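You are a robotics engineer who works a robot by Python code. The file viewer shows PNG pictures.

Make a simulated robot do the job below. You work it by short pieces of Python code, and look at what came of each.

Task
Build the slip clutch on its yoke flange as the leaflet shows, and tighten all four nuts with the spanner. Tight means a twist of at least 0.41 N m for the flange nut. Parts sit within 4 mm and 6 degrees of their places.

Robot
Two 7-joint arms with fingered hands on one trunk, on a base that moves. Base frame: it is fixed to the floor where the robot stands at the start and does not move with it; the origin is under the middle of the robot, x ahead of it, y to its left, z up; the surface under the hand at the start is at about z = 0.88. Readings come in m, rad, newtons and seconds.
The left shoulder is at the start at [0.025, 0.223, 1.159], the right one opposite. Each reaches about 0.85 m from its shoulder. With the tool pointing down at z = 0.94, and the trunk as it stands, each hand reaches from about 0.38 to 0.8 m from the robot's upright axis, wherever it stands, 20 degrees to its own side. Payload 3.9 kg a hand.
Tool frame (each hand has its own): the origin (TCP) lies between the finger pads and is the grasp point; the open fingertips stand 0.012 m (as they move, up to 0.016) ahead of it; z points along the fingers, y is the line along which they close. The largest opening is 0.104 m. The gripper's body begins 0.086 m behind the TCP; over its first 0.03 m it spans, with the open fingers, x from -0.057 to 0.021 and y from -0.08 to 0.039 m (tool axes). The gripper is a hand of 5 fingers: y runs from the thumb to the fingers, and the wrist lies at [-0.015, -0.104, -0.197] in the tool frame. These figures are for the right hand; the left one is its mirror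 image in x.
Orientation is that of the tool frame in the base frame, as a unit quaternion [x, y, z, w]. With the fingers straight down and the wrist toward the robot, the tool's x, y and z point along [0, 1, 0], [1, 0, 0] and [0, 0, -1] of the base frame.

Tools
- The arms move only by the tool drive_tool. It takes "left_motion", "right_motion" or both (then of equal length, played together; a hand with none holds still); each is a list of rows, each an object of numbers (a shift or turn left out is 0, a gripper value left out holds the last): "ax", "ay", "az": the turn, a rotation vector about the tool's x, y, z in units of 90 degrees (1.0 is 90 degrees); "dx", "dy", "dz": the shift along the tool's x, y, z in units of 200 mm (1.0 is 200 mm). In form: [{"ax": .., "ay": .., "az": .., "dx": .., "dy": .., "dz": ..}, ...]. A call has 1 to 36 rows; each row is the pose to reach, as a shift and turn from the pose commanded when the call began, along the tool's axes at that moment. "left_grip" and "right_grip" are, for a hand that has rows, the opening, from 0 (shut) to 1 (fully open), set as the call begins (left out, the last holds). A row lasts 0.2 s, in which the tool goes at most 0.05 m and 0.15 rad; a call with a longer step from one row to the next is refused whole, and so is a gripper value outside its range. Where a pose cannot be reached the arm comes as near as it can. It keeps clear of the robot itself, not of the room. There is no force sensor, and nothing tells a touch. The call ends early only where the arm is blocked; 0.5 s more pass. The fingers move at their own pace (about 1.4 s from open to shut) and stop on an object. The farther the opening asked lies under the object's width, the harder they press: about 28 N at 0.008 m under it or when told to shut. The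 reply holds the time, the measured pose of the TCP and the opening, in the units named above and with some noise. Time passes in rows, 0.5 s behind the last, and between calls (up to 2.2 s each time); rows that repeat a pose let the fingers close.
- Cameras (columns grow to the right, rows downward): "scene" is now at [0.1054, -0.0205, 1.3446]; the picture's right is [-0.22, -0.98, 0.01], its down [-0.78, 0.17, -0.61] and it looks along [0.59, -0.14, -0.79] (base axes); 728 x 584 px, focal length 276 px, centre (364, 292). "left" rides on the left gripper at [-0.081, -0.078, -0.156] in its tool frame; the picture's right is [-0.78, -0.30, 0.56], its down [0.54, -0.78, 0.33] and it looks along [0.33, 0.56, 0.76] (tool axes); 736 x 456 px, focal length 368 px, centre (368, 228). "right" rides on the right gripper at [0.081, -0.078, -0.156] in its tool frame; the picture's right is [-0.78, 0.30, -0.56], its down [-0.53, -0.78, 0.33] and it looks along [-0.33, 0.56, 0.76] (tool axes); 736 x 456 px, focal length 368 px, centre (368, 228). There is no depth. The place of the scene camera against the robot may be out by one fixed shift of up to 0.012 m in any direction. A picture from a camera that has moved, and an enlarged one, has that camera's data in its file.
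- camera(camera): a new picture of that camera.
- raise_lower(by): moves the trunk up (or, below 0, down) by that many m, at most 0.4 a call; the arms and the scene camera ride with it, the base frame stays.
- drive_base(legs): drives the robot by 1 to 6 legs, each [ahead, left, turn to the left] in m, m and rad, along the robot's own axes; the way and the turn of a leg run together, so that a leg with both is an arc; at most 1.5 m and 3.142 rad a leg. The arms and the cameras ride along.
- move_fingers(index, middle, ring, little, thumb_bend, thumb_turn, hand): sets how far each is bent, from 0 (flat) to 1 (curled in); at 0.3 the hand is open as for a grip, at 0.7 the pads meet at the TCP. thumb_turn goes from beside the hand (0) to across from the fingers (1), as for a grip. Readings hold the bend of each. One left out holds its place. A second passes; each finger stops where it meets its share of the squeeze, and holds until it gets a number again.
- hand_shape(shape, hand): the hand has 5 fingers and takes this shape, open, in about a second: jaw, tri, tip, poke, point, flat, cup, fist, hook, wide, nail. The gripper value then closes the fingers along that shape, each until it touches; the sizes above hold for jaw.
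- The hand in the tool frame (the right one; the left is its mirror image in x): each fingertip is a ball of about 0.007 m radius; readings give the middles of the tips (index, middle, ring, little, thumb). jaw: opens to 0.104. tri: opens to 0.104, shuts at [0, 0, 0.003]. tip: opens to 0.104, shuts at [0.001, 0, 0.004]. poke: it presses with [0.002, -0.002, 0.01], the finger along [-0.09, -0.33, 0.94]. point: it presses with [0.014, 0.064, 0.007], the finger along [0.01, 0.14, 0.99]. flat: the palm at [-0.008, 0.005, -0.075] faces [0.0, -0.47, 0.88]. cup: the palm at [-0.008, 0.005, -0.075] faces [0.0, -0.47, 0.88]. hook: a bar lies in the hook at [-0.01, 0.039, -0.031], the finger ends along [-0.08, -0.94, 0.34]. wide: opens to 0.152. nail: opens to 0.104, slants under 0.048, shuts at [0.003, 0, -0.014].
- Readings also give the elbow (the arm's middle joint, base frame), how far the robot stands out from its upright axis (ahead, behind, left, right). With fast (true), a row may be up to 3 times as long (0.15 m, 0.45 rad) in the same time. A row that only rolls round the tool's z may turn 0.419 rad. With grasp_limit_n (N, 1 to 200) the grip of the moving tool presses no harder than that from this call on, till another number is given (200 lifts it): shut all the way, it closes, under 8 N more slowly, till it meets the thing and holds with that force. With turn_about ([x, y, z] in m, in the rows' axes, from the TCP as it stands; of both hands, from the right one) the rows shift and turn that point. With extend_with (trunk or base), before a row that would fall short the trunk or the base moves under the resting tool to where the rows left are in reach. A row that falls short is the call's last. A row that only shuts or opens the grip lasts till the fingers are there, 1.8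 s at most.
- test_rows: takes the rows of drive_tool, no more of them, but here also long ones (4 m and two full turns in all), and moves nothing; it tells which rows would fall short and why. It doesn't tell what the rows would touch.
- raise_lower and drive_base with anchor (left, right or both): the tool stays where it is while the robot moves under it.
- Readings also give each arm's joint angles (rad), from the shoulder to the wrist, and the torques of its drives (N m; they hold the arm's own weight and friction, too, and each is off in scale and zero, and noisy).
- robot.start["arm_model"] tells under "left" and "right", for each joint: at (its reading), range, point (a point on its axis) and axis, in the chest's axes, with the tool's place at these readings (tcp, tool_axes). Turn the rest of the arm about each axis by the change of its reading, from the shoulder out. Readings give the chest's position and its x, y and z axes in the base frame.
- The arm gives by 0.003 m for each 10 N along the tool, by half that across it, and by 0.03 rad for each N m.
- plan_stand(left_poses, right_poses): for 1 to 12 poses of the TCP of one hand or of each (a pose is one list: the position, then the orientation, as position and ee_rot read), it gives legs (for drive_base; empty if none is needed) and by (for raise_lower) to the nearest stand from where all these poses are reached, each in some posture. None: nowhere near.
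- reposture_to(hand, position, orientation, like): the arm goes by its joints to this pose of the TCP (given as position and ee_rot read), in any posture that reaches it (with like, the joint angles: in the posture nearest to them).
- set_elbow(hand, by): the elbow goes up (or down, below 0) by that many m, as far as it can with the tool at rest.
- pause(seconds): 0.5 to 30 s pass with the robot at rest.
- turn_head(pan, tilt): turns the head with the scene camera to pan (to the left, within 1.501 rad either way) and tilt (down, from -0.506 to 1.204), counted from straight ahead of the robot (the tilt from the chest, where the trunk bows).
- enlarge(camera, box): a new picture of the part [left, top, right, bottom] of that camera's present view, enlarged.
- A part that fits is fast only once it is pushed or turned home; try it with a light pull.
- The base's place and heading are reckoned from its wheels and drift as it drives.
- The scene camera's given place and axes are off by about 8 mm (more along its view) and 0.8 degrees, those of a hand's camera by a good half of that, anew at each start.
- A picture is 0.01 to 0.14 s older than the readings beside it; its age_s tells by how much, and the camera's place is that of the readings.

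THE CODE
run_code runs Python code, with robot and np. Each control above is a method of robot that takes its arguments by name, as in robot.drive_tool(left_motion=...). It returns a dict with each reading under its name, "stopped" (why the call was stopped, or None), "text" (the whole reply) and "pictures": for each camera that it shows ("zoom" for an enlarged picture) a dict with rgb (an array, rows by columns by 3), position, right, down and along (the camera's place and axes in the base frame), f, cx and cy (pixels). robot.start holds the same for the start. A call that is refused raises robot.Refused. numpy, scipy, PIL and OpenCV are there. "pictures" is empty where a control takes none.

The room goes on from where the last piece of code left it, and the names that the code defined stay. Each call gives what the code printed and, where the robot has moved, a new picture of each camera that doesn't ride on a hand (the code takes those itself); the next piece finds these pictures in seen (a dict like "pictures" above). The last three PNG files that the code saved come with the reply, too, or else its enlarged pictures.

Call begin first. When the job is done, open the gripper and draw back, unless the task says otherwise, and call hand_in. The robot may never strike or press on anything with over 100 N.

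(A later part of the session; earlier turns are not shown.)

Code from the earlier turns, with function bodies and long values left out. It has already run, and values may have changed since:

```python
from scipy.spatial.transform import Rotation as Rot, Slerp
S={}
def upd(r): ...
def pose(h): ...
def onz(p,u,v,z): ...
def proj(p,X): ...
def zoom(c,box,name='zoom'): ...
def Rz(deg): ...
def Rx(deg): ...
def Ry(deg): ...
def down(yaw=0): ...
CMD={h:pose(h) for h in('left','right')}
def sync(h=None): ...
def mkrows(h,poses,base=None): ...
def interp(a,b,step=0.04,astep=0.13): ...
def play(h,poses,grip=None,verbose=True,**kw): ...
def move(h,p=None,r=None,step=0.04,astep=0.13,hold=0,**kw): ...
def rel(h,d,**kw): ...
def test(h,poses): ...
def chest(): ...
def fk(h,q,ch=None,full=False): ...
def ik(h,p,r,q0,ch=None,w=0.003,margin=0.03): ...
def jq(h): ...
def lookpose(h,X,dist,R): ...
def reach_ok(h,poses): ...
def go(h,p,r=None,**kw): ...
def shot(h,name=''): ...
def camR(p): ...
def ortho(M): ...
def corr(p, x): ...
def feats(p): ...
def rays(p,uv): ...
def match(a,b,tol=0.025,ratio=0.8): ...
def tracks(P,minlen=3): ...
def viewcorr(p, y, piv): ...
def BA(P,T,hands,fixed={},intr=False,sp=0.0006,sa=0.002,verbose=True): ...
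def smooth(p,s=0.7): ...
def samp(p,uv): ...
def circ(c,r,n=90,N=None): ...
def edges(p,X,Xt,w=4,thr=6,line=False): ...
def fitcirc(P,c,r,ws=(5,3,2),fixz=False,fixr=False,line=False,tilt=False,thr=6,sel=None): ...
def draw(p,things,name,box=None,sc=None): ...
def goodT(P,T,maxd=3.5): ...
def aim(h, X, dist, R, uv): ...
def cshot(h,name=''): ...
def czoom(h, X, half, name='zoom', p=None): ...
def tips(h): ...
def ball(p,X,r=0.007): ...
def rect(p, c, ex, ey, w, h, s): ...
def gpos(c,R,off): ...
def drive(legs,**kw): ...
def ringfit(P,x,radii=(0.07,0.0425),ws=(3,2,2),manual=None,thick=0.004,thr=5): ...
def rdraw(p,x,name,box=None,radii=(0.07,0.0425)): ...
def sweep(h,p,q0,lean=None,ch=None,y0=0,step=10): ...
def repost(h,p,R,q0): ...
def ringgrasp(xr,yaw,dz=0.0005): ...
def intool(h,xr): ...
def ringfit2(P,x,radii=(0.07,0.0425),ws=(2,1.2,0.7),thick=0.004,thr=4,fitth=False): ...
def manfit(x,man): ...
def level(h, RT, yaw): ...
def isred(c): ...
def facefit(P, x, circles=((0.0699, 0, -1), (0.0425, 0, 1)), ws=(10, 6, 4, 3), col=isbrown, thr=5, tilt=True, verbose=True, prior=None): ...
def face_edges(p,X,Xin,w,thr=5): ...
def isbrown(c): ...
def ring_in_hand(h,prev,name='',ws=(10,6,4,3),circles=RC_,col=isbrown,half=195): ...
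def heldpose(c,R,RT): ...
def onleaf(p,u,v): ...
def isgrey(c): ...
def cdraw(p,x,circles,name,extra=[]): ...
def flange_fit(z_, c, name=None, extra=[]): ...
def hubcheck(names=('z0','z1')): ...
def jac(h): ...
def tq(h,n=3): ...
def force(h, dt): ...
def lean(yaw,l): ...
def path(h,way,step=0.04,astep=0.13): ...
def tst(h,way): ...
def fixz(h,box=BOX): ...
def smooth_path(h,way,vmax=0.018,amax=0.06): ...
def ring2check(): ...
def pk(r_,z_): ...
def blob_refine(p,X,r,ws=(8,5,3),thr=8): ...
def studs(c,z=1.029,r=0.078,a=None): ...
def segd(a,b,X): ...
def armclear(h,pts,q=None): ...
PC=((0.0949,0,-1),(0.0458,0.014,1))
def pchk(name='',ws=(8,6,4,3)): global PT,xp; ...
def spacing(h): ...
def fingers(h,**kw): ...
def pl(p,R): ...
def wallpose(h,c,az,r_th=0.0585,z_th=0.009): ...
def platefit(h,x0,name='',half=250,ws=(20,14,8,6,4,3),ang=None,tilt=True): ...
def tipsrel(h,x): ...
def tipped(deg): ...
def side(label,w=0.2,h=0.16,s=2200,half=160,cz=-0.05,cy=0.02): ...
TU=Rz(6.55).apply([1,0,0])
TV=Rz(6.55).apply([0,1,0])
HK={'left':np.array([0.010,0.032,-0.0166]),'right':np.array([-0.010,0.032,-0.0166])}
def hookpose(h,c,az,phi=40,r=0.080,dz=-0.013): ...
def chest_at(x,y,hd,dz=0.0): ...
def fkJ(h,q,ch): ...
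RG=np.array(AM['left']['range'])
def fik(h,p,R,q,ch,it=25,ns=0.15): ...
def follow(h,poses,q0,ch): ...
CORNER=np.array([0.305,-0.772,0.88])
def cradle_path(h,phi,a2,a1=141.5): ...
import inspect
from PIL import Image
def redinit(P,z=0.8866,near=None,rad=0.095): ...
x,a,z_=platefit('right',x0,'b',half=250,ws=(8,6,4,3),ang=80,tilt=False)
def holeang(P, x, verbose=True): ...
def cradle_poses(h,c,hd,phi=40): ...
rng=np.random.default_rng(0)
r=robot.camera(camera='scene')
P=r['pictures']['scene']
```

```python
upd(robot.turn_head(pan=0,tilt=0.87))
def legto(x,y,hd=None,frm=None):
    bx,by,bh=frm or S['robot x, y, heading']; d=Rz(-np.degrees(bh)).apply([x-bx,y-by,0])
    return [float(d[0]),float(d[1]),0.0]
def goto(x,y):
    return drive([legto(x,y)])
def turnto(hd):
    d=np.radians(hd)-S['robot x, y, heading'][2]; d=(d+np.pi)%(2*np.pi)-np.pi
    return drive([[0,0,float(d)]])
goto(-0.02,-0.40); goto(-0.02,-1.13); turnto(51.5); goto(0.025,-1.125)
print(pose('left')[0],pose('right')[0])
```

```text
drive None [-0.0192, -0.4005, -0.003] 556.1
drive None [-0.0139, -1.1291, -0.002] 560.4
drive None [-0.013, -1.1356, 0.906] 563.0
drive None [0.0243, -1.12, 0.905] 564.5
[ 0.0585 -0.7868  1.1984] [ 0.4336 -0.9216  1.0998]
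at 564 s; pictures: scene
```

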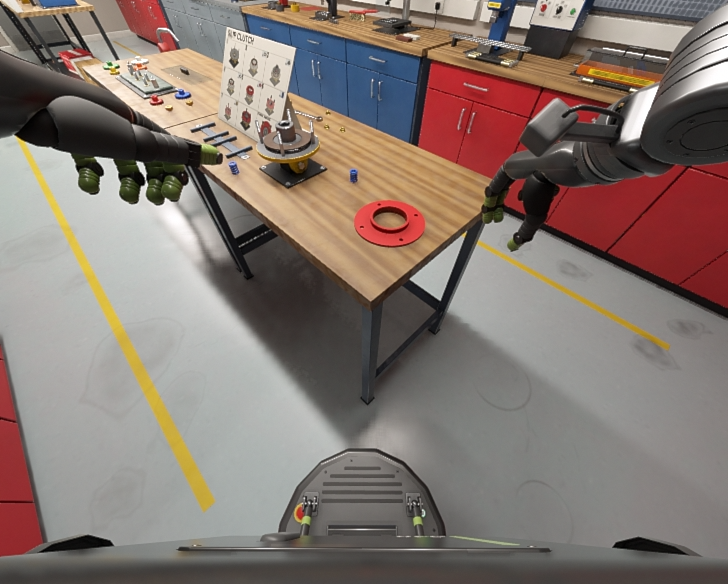

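```python
p,R=lookpose('right',[0.41,-0.69,0.88],0.40,down(45)); print(p)
go('right',p,R)
P=cshot('right'); x0=redinit(P,near=np.array([0.506,-0.612])); print(x0)
x,a,z_=platefit('right',x0,'b',half=170,ws=(8,6,4,3),tilt=False); print(x,holeang(z_,x))
zc=czoom('right',CORNER,110,'c')
Image.fromarray(P['rgb']).save('a.png')
```

```text
[ 0.3982 -0.7793  1.0941]
right at [ 0.3985 -0.7794  1.0945] err mm [ 0.3 -0.1  0.4] deg [ 0.1 -0.   0.2] w 0.0431 t 565.8
[ 0.512  -0.614   0.8866  0.      0.    ]
fit [ 0.5101 -0.6143  0.8896] tilt deg [ 0. -0.] res 0.24 338
holes [np.float64(70.5), np.float64(70.75), np.float64(70.75), np.float64(70.75)]
[ 0.5101 -0.6143  0.8896  0.     -0.    ] 70.75
at 566 s; pictures: scene, b.png, c.png, a.png
```

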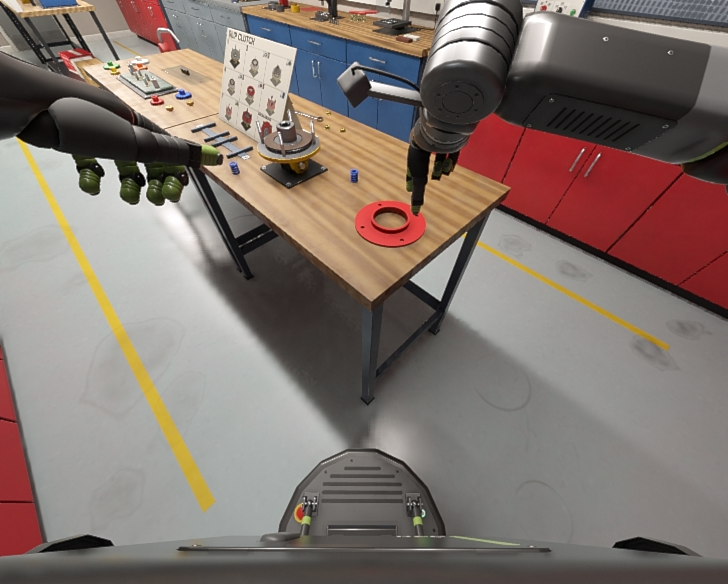

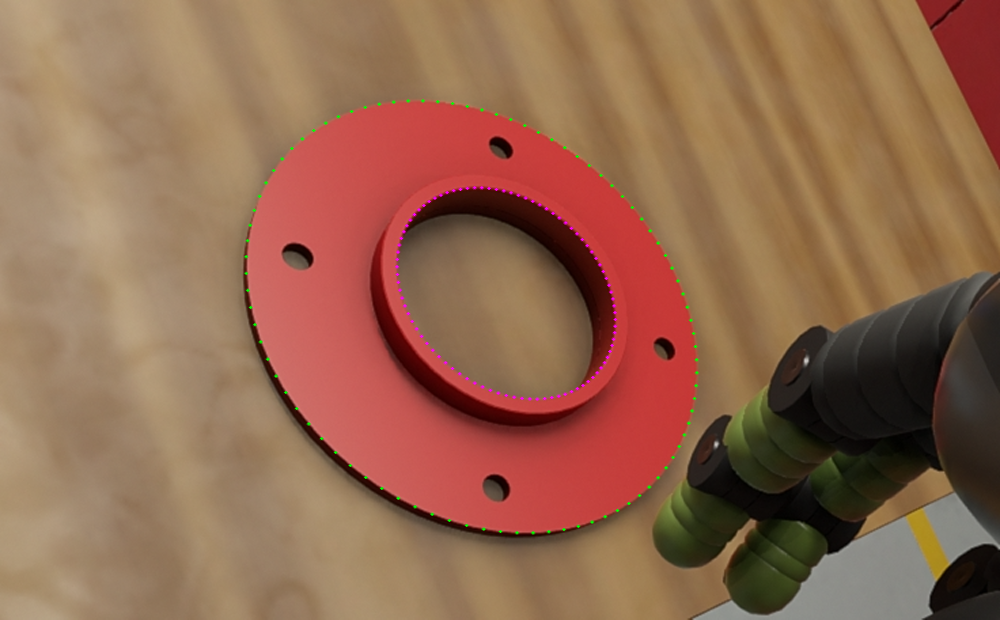

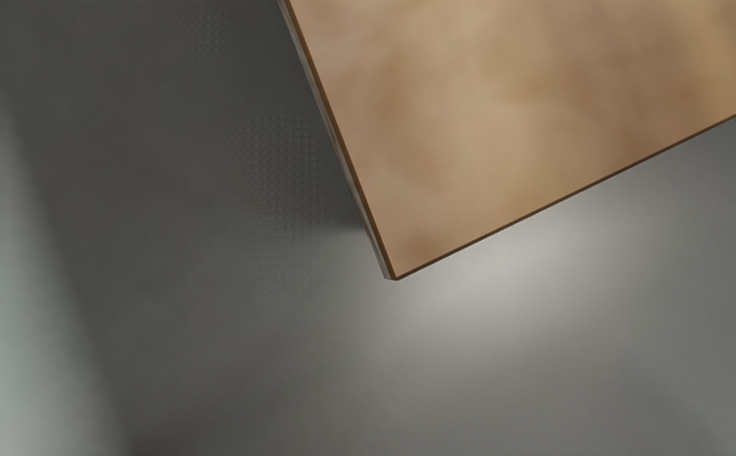

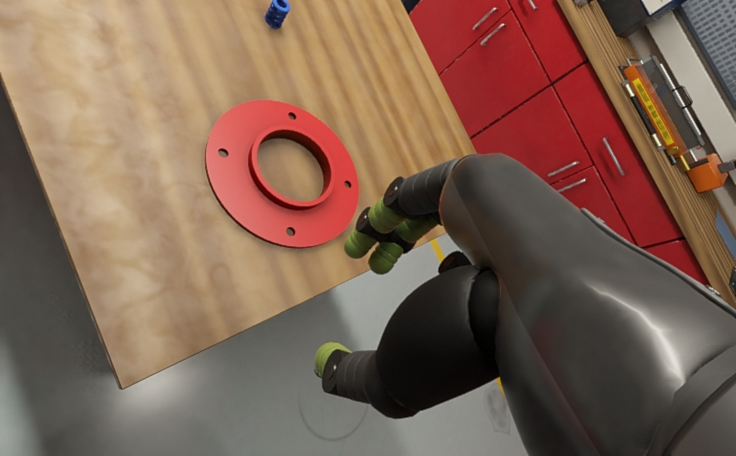

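```python
for z in (0.880,0.882):
    c0=onz(zc,396,276,z); e1=onz(zc,290,0,z); e2=onz(zc,735,114,z)
    print(c0,np.degrees(np.arctan2(*(e1-c0)[1::-1])),np.degrees(np.arctan2(*(e2-c0)[1::-1])))
print(tips('right')-pose('right')[0], S['right_bend'])
```

```text
[ 0.3084 -0.7846  0.88  ] 96.72424834186134 6.536762394992397
[ 0.3084 -0.7846  0.882 ] 96.72424834186131 6.53676239499251
[[ 0.0143  0.0267 -0.0043]
 [ 0.026   0.0152 -0.0042]
 [ 0.0131 -0.0227  0.0549]
 [ 0.0201 -0.0321  0.0614]
 [-0.0203 -0.0207 -0.0032]] [0.53, 0.53, 0.95, 0.96, 0.54, 1.0]
at 566 s; pictures: none, as the robot has not moved
```

```python
CORNER=np.array([0.3084,-0.7846,0.88]); cc=CORNER+0.037*(TU+TV); cc[2]=0.8866; print(cc)
upd(robot.hand_shape(shape='poke',hand='right'))
R=down(40); p,_=pose('right')
print(pose('right')[1].inv().apply(tips('right')-p))
c=np.array([0.5105,-0.614,0.8866]); BALL=np.array([0.004,-0.0004,0.003])
def ballpose(X,R): return np.array(X)-R.apply(BALL)
u=lambda a: np.array([np.cos(np.radians(a)),np.sin(np.radians(a)),0])
b0=c+0.030*u(203); b0[2]=0.893
go('right',ballpose(b0+[0,0,0.04],R),R)
P=cshot('right'); x0=redinit(P,near=c); x,a,z_=platefit('right',x0,'b',half=300,ws=(8,6,4,3),tilt=False); print(x,holeang(z_,x))
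print(tips('right'))
```

```text
[ 0.3409 -0.7436  0.8866]
[[ 0.0023  0.0045  0.0038]
 [-0.0088 -0.0028 -0.0424]
 [-0.0254 -0.0072 -0.0488]
 [-0.0381 -0.0073 -0.0567]
 [ 0.0106  0.002  -0.0385]]
right at [ 0.4849 -0.6287  0.9352] err mm [-0.9 -0.2 -0.8] deg [-0.1 -0.2 -0.3] w 0.0 t 569.8
fit [ 0.5095 -0.614   0.8876] tilt deg [-0. -0.] res 0.24 212
holes [np.float64(70.5), np.float64(70.75), np.float64(71.0)]
[ 0.5095 -0.614   0.8876 -0.     -0.    ] 70.75
[[ 0.4828 -0.6265  0.9316]
 [ 0.4886 -0.6383  0.9831]
 [ 0.4959 -0.6523  0.9906]
 [ 0.5012 -0.6623  0.9959]
 [ 0.4786 -0.6256  0.9768]]
at 570 s; pictures: scene, b.png
```

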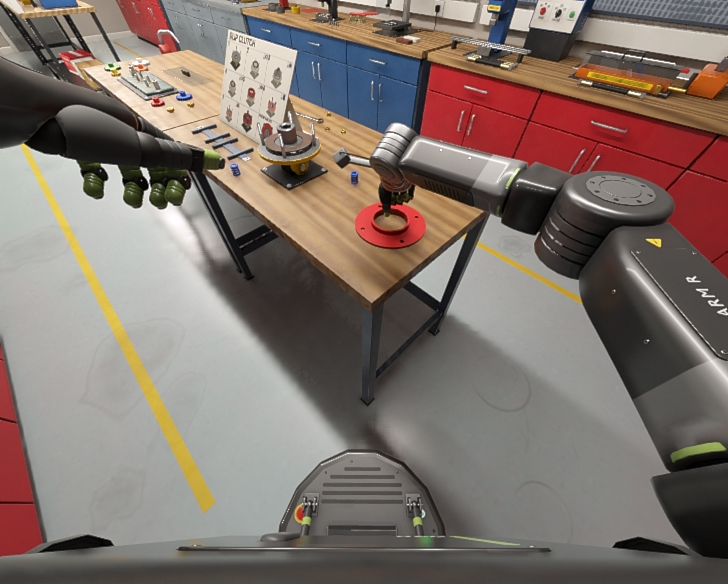

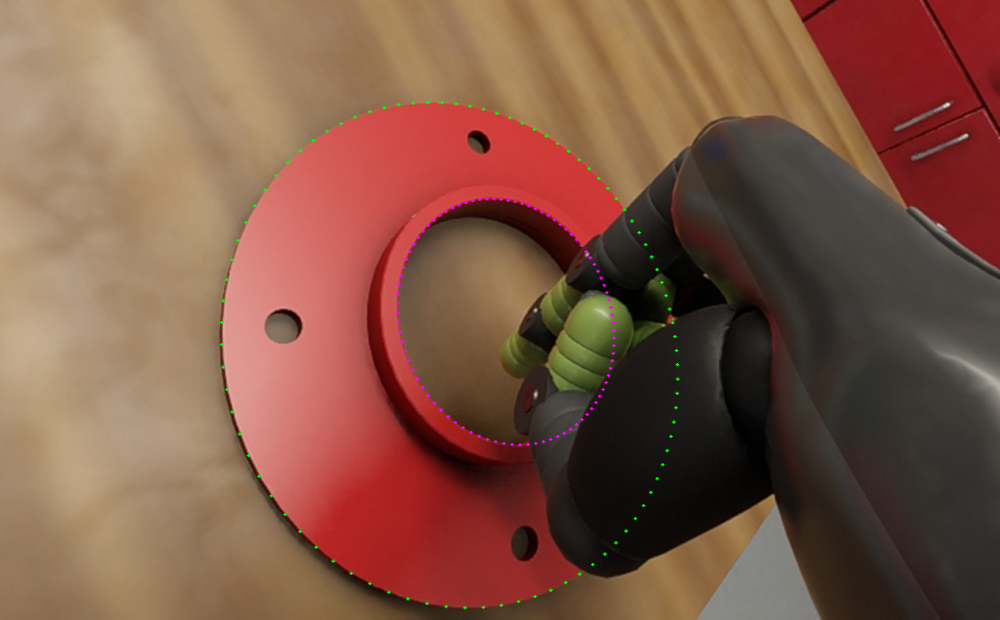

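```python
c=np.array([0.5098,-0.614,0.8866])
b0=c+0.032*u(202); b0[2]=0.8925
move('right',ballpose(b0,R),R,step=0.012)
b1=c+0.040*u(202); b1[2]=0.8925
be=cc+0.040*u(213); be[2]=0.8925
print(np.degrees(np.arctan2(*(be-b1)[1::-1]))%360)
move('right',ballpose(b1,R),R,step=0.004)
move('right',ballpose(b1+0.6*(be-b1),R),R,step=0.007)
def plook(near,name='b',half=330):
    P=cshot('right'); x0=redinit(P,near=np.array(near)); x,a,z_=platefit('right',x0,name,half=half,ws=(8,6,4,3),tilt=False); a=holeang(z_,x); print('plate',x[:3],a); return x,a
x,a=plook(c+0.6*(cc-c)); t=tips('right')[0]; d=t-x[:3]; print(t,np.linalg.norm(d[:2]),np.degrees(np.arctan2(d[1],d[0]))%360)
```

```text
right at [ 0.4828 -0.6278  0.8954] err mm [-0.2  1.  -0.1] deg [-0.2 -0.2 -0.3] w 0.0 t 571.2
219.5292106856602
right at [ 0.4768 -0.631   0.8959] err mm [1.2 0.8 0.4] deg [-0.1 -0.2 -0.3] w 0.0 t 572.0
right at [ 0.3789 -0.7122  0.8982] err mm [2.5 1.4 2.7] deg [ 0.  -0.3 -0.3] w 0.0 t 576.3
fit [ 0.411  -0.6863  0.8853] tilt deg [-0. -0.] res 0.23 193
holes [np.float64(78.0), np.float64(78.25)]
plate [ 0.411  -0.6863  0.8853] 78.125
[ 0.3782 -0.7096  0.8947] 0.040233437753065975 215.3985241357077
at 576 s; pictures: scene, b.png
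```

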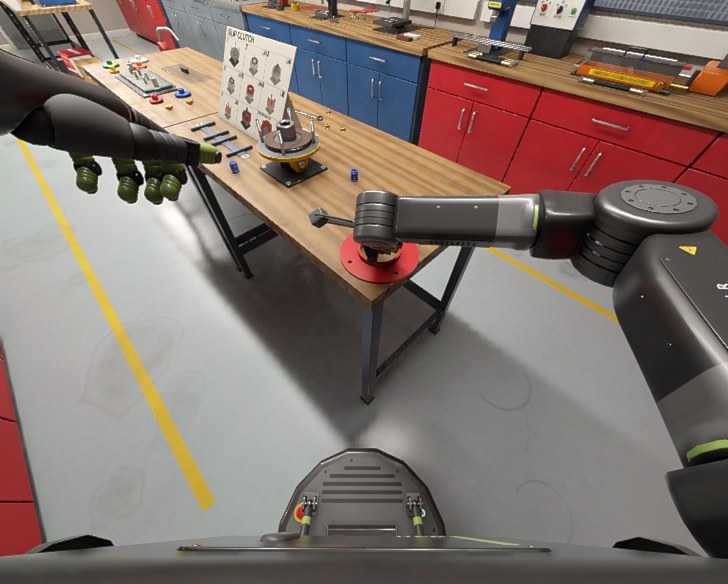

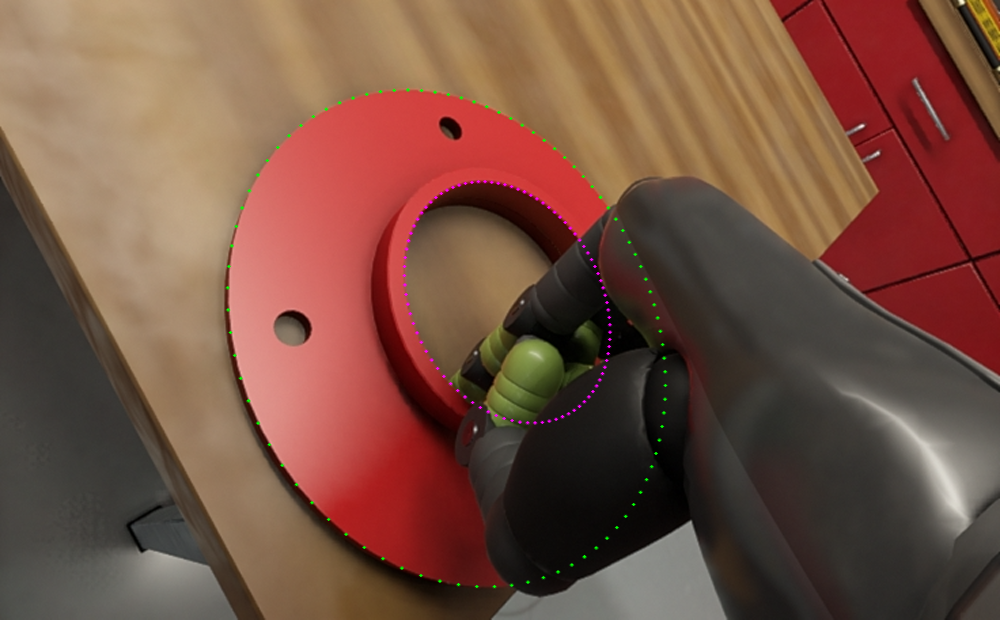

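```python
d=cc-x[:3]; d[2]=0; L=np.linalg.norm(d); print(d,L)
rel_=d*(L-0.02)/L
move('right',CMD['right'][0]+rel_+[0.001,-0.001,0],R,step=0.006)
x,a=plook(x[:3]+rel_); t=tips('right')[0]; d=t-x[:3]; print(t,np.linalg.norm(d[:2]),np.degrees(np.arctan2(d[1],d[0]))%360)
print('inside edges',(x[:3]-CORNER)@TU,(x[:3]-CORNER)@TV)
P=cshot('right')
```

```text
[-0.07   -0.0574  0.    ] 0.09051356457239018
right at [ 0.3244 -0.7595  0.8958] err mm [ 1.6 -0.2  0.3] deg [ 0.  -0.3 -0.3] w 0.0 t 579.2
fit [ 0.3551 -0.7318  0.8863] tilt deg [-0. -0.] res 0.23 186
holes [np.float64(80.5), np.float64(80.75)]
plate [ 0.3551 -0.7318  0.8863] 80.625
[ 0.3235 -0.7576  0.893 ] 0.040846174576113344 219.29407363917423
inside edges 0.05245204021390998 0.04715112892225368
at 579 s; pictures: scene, b.png
```

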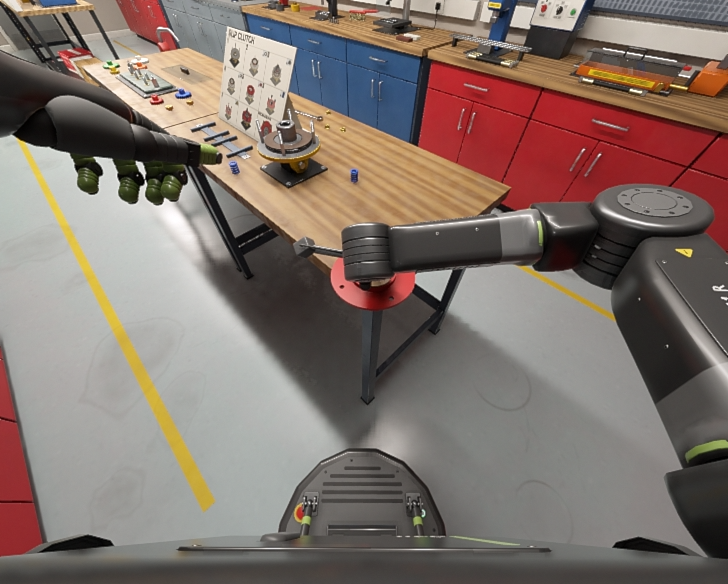

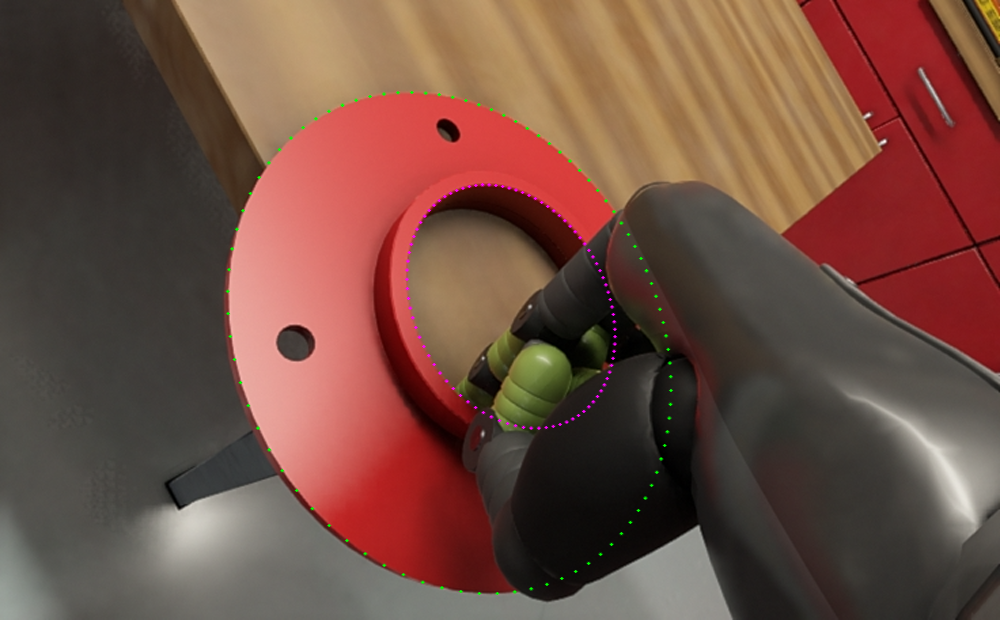

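```python
z_=czoom('right',x[:3],330,'')
t_=np.linspace(0,0.3,60)[:,None]
draw(z_,[CORNER+t_*TU,CORNER+t_*TV],'b')
for uv in [(265,165),(172,0),(785,232),(880,152)]:
    X=onz(z_,uv[0]*.736,uv[1]*.736,0.880); print(X,(x[:3]-X)@TU,(x[:3]-X)@TV)
```

```text
[ 0.2932 -0.6592  0.88  ] 0.05326760686413215 -0.07921236436738621
[ 0.2849 -0.5966  0.88  ] 0.054389860604018875 -0.14231073485558438
[ 0.6252 -0.7505  0.88  ] -0.2661309543256254 0.04943182603957252
[ 0.915  -0.7167  0.88  ] -0.5579107780067104 0.04887870380067864
at 579 s; pictures: b.png
```

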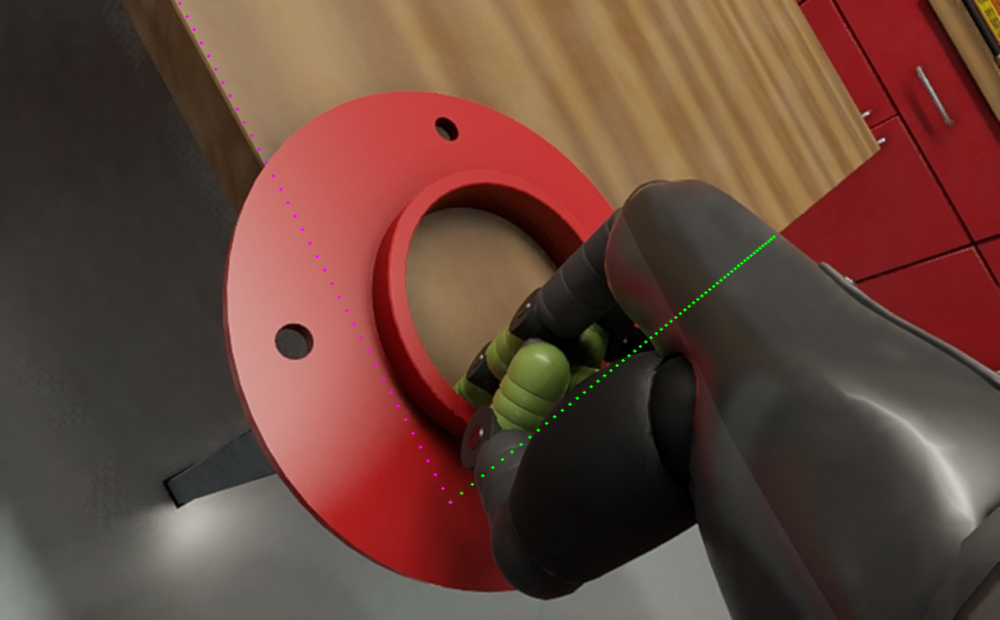

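```python
move('right',CMD['right'][0]-0.015*TU-0.010*TV,R,step=0.003)
move('right',CMD['right'][0]+0.012*u(42),R,step=0.004)
move('right',CMD['right'][0]+[0,0,0.04],R,step=0.01)
p,R2=lookpose('right',cc,0.33,down(45)); go('right',p,R2)
x,a=plook(cc,half=220)
print('inside edges',(x[:3]-CORNER)@TU,(x[:3]-CORNER)@TV)
z_=czoom('right',x[:3],220,''); draw(z_,[CORNER+t_*TU,CORNER+t_*TV],'c')
```

```text
right at [ 0.3119 -0.7697  0.8973] err mm [2.8 1.3 1.8] deg [ 0.  -0.3 -0.3] w 0.0 t 581.0
right at [ 0.3184 -0.7629  0.8956] err mm [0.4 0.  0.1] deg [-0.2 -0.2 -0.3] w 0.0 t 582.1
right at [ 0.3184 -0.7632  0.9372] err mm [ 0.4 -0.3  1.7] deg [-0.1 -0.2 -0.3] w 0.0 t 583.3
right at [ 0.3507 -0.8192  1.036 ] err mm [-0.2 -1.5  0.1] deg [-0.1  0.  -0. ] w 0.0 t 584.4
fit [ 0.34   -0.7441  0.8872] tilt deg [-0.  0.] res 0.23 152
holes [np.float64(81.75), np.float64(81.5), np.float64(81.25), np.float64(81.5)]
plate [ 0.34   -0.7441  0.8872] 81.5
inside edges 0.03597699372176557 0.036644298807202165
at 584 s; pictures: scene, b.png, c.png
```

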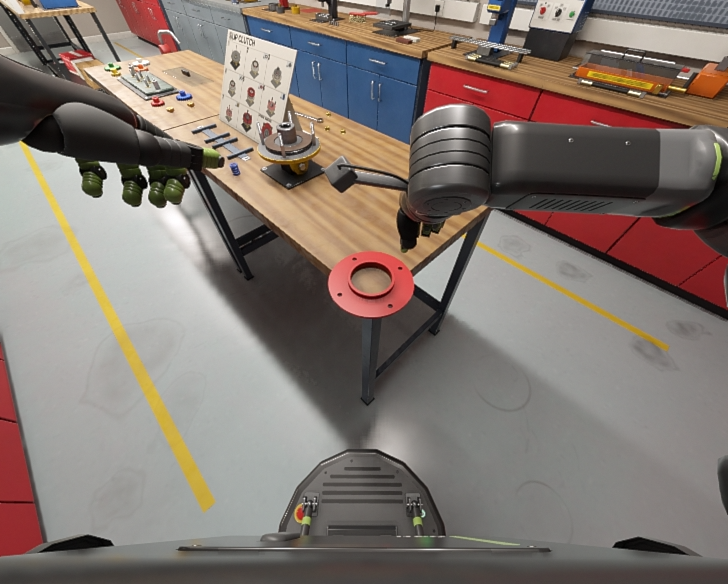

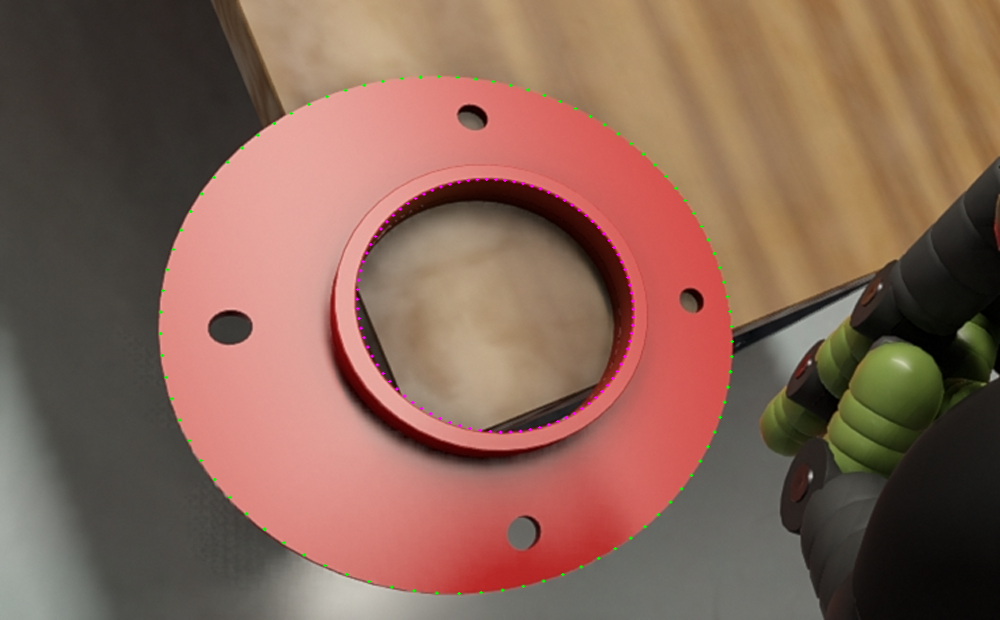

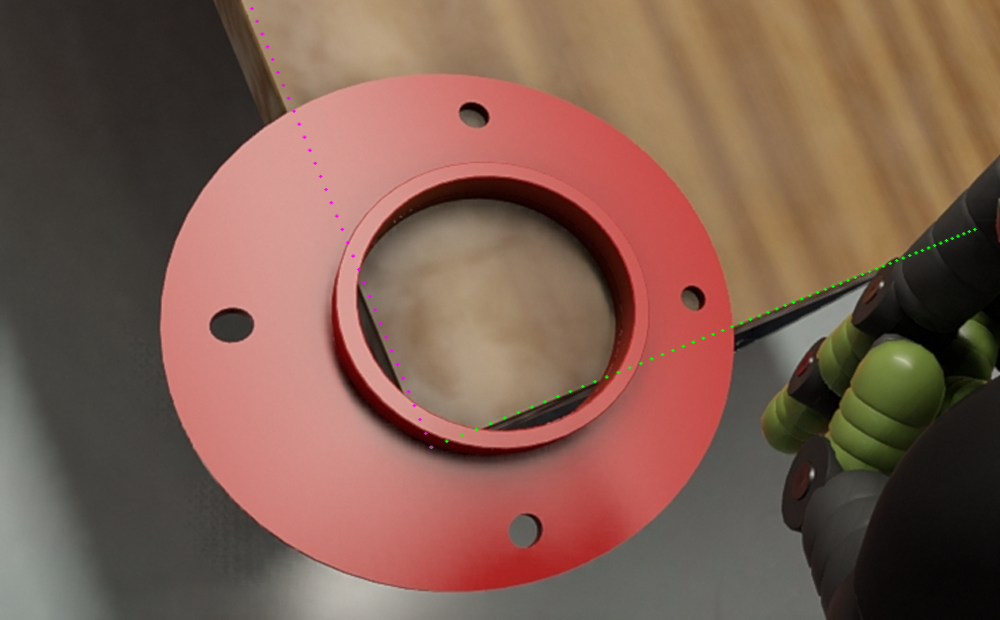

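```python
PL=np.array([0.340,-0.7441,0.8866]); HD=51.5
go('right',CMD['right'][0]+[0.03,-0.03,0.06])
upd(robot.hand_shape(shape='hook',hand='right'))
move('right',grip=1.0,hold=2)
for h in ('left','right'):
    p,R_=pose(h); print(h,S[h+'_bend'],S[h+'_shape']); T=R_.inv().apply(tips(h)-p); print(T)
    Rl=lean(0,-40); print('leaned (radial, side, up)',Rl.apply(T-HK[h]))
AZ={'left':HD+90,'right':HD-90}
for h in ('left','right'):
    tgt=hookpose(h,PL+[0,0,0.16],AZ[h],40,r=0.17); print(tgt[0]); tst(h,[tgt])
    tst(h,[tgt,hookpose(h,PL,AZ[h],40,r=0.15,dz=-0.025),hookpose(h,PL,AZ[h],40,dz=-0.025),hookpose(h,PL+[0,0,0.2],AZ[h],40)])
```

```text
right at [ 0.3793 -0.8482  1.0967] err mm [-1.6 -0.5  0.8] deg [ 0.   0.1 -0. ] w 0.0 t 585.4
right at [ 0.3794 -0.8483  1.0966] err mm [-1.5 -0.6  0.7] deg [ 0.   0.1 -0. ] w 0.0398 t 587.8
left [0.59, 0.53, 0.58, 0.67, 0.76, 0.13] hook
[[-0.008   0.0338 -0.0163]
 [ 0.0107  0.037  -0.0108]
 [ 0.028   0.031  -0.0151]
 [ 0.0464  0.0214 -0.0295]
 [-0.0487  0.0486 -0.0412]]
leaned (radial, side, up) [[ 0.0012 -0.018  -0.0014]
 [ 0.0001  0.0007 -0.0077]
 [-0.0017  0.018  -0.0005]
 [ 0.0002  0.0364  0.0167]
 [ 0.0285 -0.0587  0.0082]]
right [0.59, 0.52, 0.58, 0.68, 0.75, 0.13] hook
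[[ 0.0083  0.0329 -0.0176]
 [-0.0094  0.0366 -0.0097]
 [-0.0281  0.0309 -0.0148]
 [-0.0457  0.0208 -0.0297]
 [ 0.05    0.0491 -0.0417]]
leaned (radial, side, up) [[ 0.0013  0.0183  0.0002]
 [-0.0009  0.0006 -0.0082]
 [-0.002  -0.0181 -0.0007]
 [-0.0002 -0.0357  0.0172]
 [ 0.0292  0.06    0.0082]]
[ 0.2407 -0.6523  1.0415]
left 9 every row is in reach
left 18 every row is in reach
[ 0.4517 -0.8202  1.0415]
right 8 every row is in reach
right 17 every row is in reach
at 588 s; pictures: scene
```

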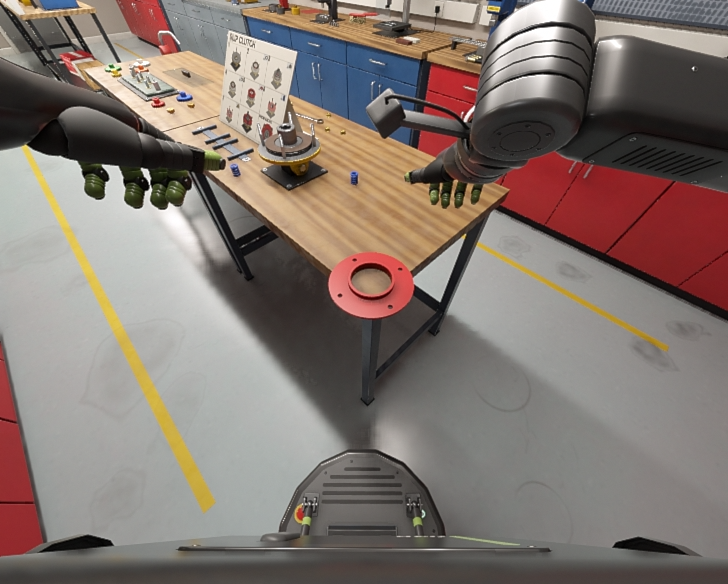

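```python
Rl=lean(0,-40)
def leaned(h):
    p,R_=pose(h); T=R_.inv().apply(tips(h)-p); return Rl.apply(T-HK[h])
fingers('right',middle=0.15,little=0.15); print(leaned('right'),S['right_bend'])
for tb,tt in [(0.3,0.13),(0.3,0.5),(0.0,0.5),(0.55,0.5),(1.0,0.13)]:
    fingers('right',thumb_bend=tb,thumb_turn=tt); print(tb,tt,leaned('right')[4],S['right_bend'])
```

```text
[[ 0.0013  0.0183  0.0002]
 [ 0.011  -0.0014 -0.0278]
 [-0.002  -0.0181 -0.0007]
 [ 0.0051 -0.0368  0.0031]
 [ 0.0292  0.06    0.0082]] [0.59, 0.31, 0.58, 0.53, 0.75, 0.13]
0.3 0.13 [-0.0159  0.112   0.0649] [0.59, 0.17, 0.58, 0.38, 0.32, 0.13]
0.3 0.5 [-0.0618  0.0833  0.0605] [0.59, 0.15, 0.58, 0.17, 0.34, 0.46]
0.0 0.5 [-0.0715  0.0817  0.0786] [0.59, 0.15, 0.58, 0.16, 0.02, 0.47]
0.55 0.5 [-0.0465  0.0755  0.0368] [0.59, 0.15, 0.58, 0.16, 0.45, 0.55]
1.0 0.13 [0.0267 0.0485 0.0186] [0.59, 0.15, 0.58, 0.15, 1.0, 0.22]
at 595 s; pictures: scene
```

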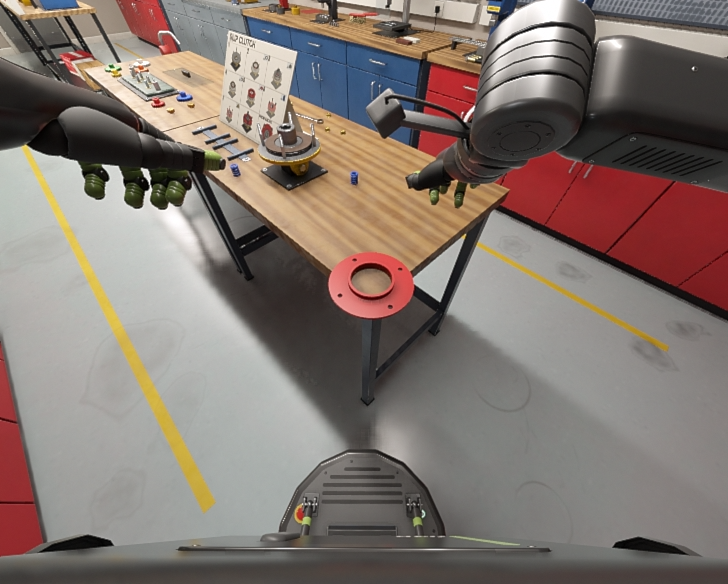

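```python
def play2(PLs,PRs,verbose=True,**kw):
    r=None
    while PLs:
        a,PLs=PLs[:36],PLs[36:]; b,PRs=PRs[:36],PRs[36:]
        r=upd(robot.drive_tool(left_motion=mkrows('left',a),right_motion=mkrows('right',b),**kw))
        CMD['left']=(np.array(a[-1][0],float),a[-1][1]); CMD['right']=(np.array(b[-1][0],float),b[-1][1])
        es=[pose(h)[0]-CMD[h][0] for h in ('left','right')]
        if r['stopped'] or max(np.linalg.norm(e) for e in es)>0.02:
            print('STOPPED',r['stopped'],es); print(r['text'][:600]); sync(); return r
    if verbose: print('both err mm',[np.round(e*1000,1) for e in es],'deg',[np.degrees((pose(h)[1]*CMD[h][1].inv()).as_rotvec()).round(1) for h in ('left','right')],'t',S['t'])
    return r
def move2(L,Rr,step=0.03,astep=0.12,hold=0,ease=False,**kw):
    n=max(len(interp(CMD['left'],L,step,astep)),len(interp(CMD['right'],Rr,step,astep)))
    if ease: n=max(2,int(np.ceil(n*1.57))); s=(1-np.cos(np.pi*np.arange(1,n+1)/n))/2
    else: s=np.arange(1,n+1)/n
    out=[]
    for h,(p1,r1) in (('left',L),('right',Rr)):
        p0,r0=CMD[h]; rv=(r0.inv()*r1).as_rotvec(); ps=[(p0+(np.array(p1)-p0)*t,r0*Rot.from_rotvec(rv*t)) for t in s]; out.append(ps+[ps[-1]]*hold)
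    return play2(*out,**kw)
def shift2(d,**kw):
    return move2((CMD['left'][0]+d,CMD['left'][1]),(CMD['right'][0]+d,CMD['right'][1]),**kw)
def cradle(c,hd,r=0.082,dz=-0.013,s=-0.004,phi=40,**kw):
    c=np.array(c)+s*u(hd)
    return move2(hookpose('left',c,hd+90,phi,r,dz),hookpose('right',c,hd-90,phi,r,dz),**kw)
for h in ('left','right'): fingers(h,middle=0.15,little=0.1,thumb_bend=0.1,thumb_turn=0.13)
cradle(PL+[0,0,0.16],HD,r=0.17)
for h in ('left','right'): print(leaned(h),S[h+'_bend'],jq(h))
cshot('left','b'); cshot('right','c')
```

```text
both err mm [array([-0.6, -3.4, -0.9]), array([ 0.6, -1. ,  0.9])] deg [array([-0.1, -0. , -0. ]), array([-0.1, -0.1, -0.1])] t 601.8
[[ 0.0012 -0.018  -0.0014]
 [ 0.0305  0.0017 -0.0439]
 [-0.0017  0.018  -0.0005]
 [ 0.0379  0.0415 -0.0143]
 [-0.029  -0.1129  0.0947]] [0.59, 0.15, 0.58, 0.11, 0.11, 0.12] [ 1.859  0.63  -1.693  1.588  1.81  -1.553  2.512]
[[ 0.0013  0.0183  0.0002]
 [ 0.0313 -0.0013 -0.0435]
 [-0.002  -0.0181 -0.0007]
 [ 0.0379 -0.0421 -0.0141]
 [-0.0292  0.1135  0.0956]] [0.59, 0.15, 0.58, 0.1, 0.09, 0.13] [ 1.618  0.693 -1.339  1.599  1.62  -1.77   2.494]
at 602 s; pictures: scene, b.png, c.png
```

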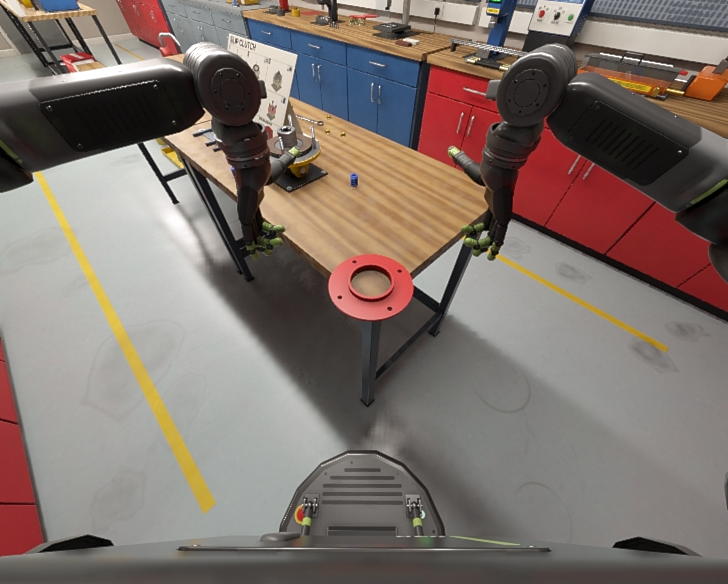

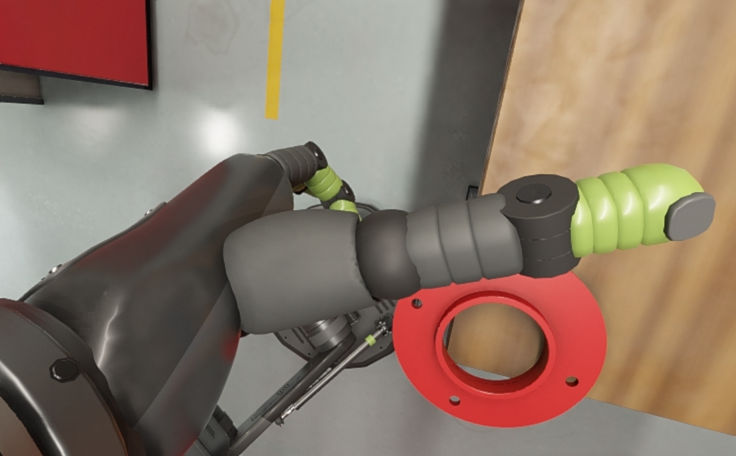

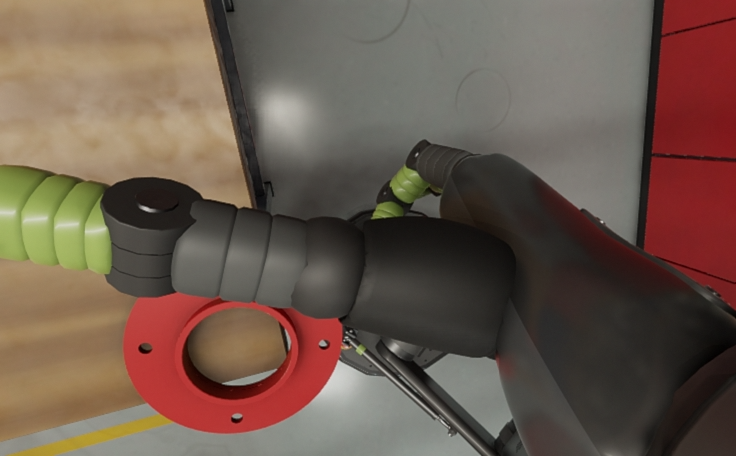

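```python
cradle(PL,HD,r=0.135,dz=-0.024,ease=True)
def tiprel(c,hd):
    for h in ('left','right'):
        T=tips(h)-c; print(h,'(fwd,left,up) mm',np.round(1000*np.c_[T@u(hd),T@u(hd+90),T[:,2]][[0,2]],1).tolist())
tiprel(PL,HD)
Pl=cshot('left','b'); Pr=cshot('right','c')
for P in (Pl,Pr):
    xx=facefit([P],np.r_[PL,0,0],circles=PC,col=isred,ws=(8,6,4,3),tilt=False)
```

```text
both err mm [array([-1. , -2.3,  0.6]), array([ 0. , -1.2,  0.4])] deg [array([-0.1, -0. , -0. ]), array([-0.1, -0. , -0. ])] t 604.6
left (fwd,left,up) mm [[11.6, 135.5, -24.8], [-24.4, 132.6, -23.9]]
right (fwd,left,up) mm [[13.4, -137.1, -23.3], [-23.0, -133.8, -24.1]]
fit [ 0.342  -0.7451  0.8878] tilt deg [ 0. -0.] res 0.25 151
fit [ 0.3398 -0.7429  0.8867] tilt deg [-0. -0.] res 0.23 118
at 605 s; pictures: scene, b.png, c.png
```

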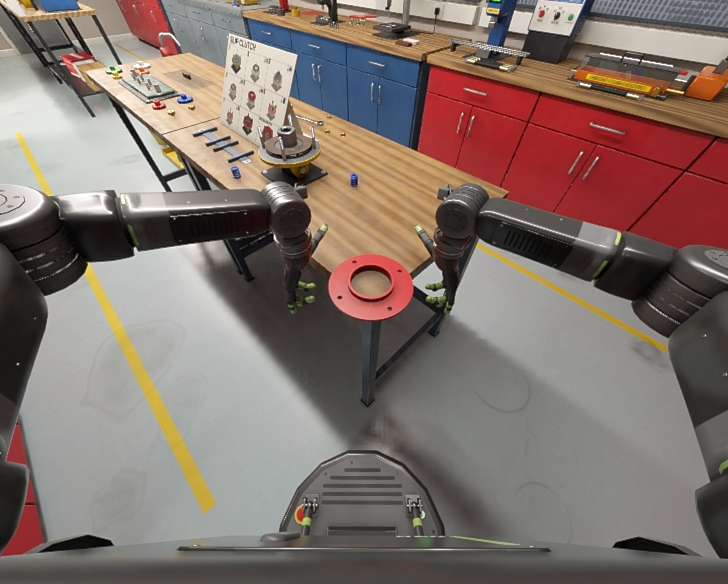

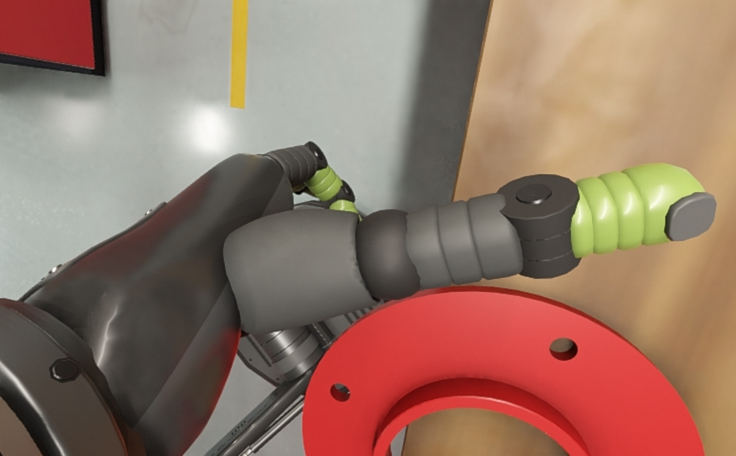

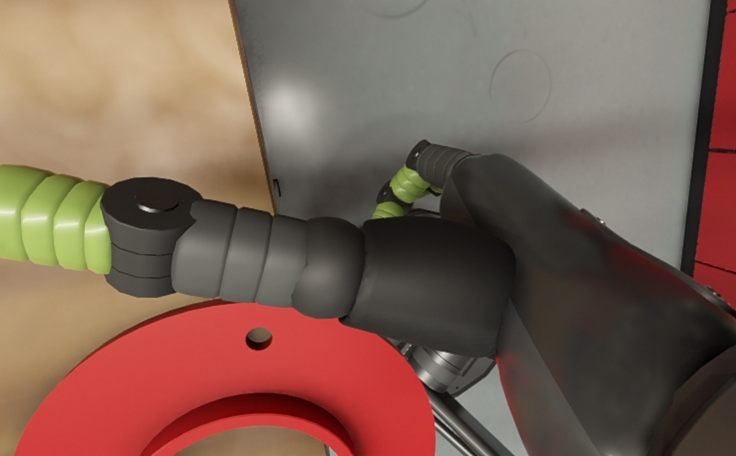

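```python
PL=np.array([0.341,-0.744,0.8866])
t0L=tq('left',2); t0R=np.array(S['right_joint torques'])
cradle(PL,HD,r=0.082,dz=-0.023,s=-0.002,step=0.008,ease=True)
tiprel(PL,HD)
print(force('left',tq('left',2)-t0L),force('right',tq('right',1)-t0R))
Pl=cshot('left','b'); Pr=cshot('right','c')
for P in (Pl,Pr):
    xx=facefit([P],np.r_[PL,0,0],circles=PC,col=isred,ws=(8,6,4,3),tilt=False)
r=robot.enlarge(camera='scene',box=[280,210,460,354]); Image.fromarray(r['pictures']['zoom']['rgb']).save('a.png')
```

```text
both err mm [array([-1.8, -2.5,  1.5]), array([ 0.5, -0.6,  0. ])] deg [array([-0.1, -0. , -0. ]), array([-0.1, -0. , -0. ])] t 607.6
left (fwd,left,up) mm [[12.9, 83.0, -22.9], [-23.1, 80.2, -22.0]]
right (fwd,left,up) mm [[16.1, -84.1, -22.7], [-20.3, -80.8, -23.5]]
[ 0.2622 -0.2193 -0.9552] [ 0.3958  0.0732 -1.0064]
fit [ 0.3408 -0.7432  0.8858] tilt deg [-0.  0.] res 0.24 197
fit [ 0.3418 -0.7435  0.8867] tilt deg [-0.  0.] res 0.22 161
at 608 s; pictures: scene, b.png, c.png, a.png
```

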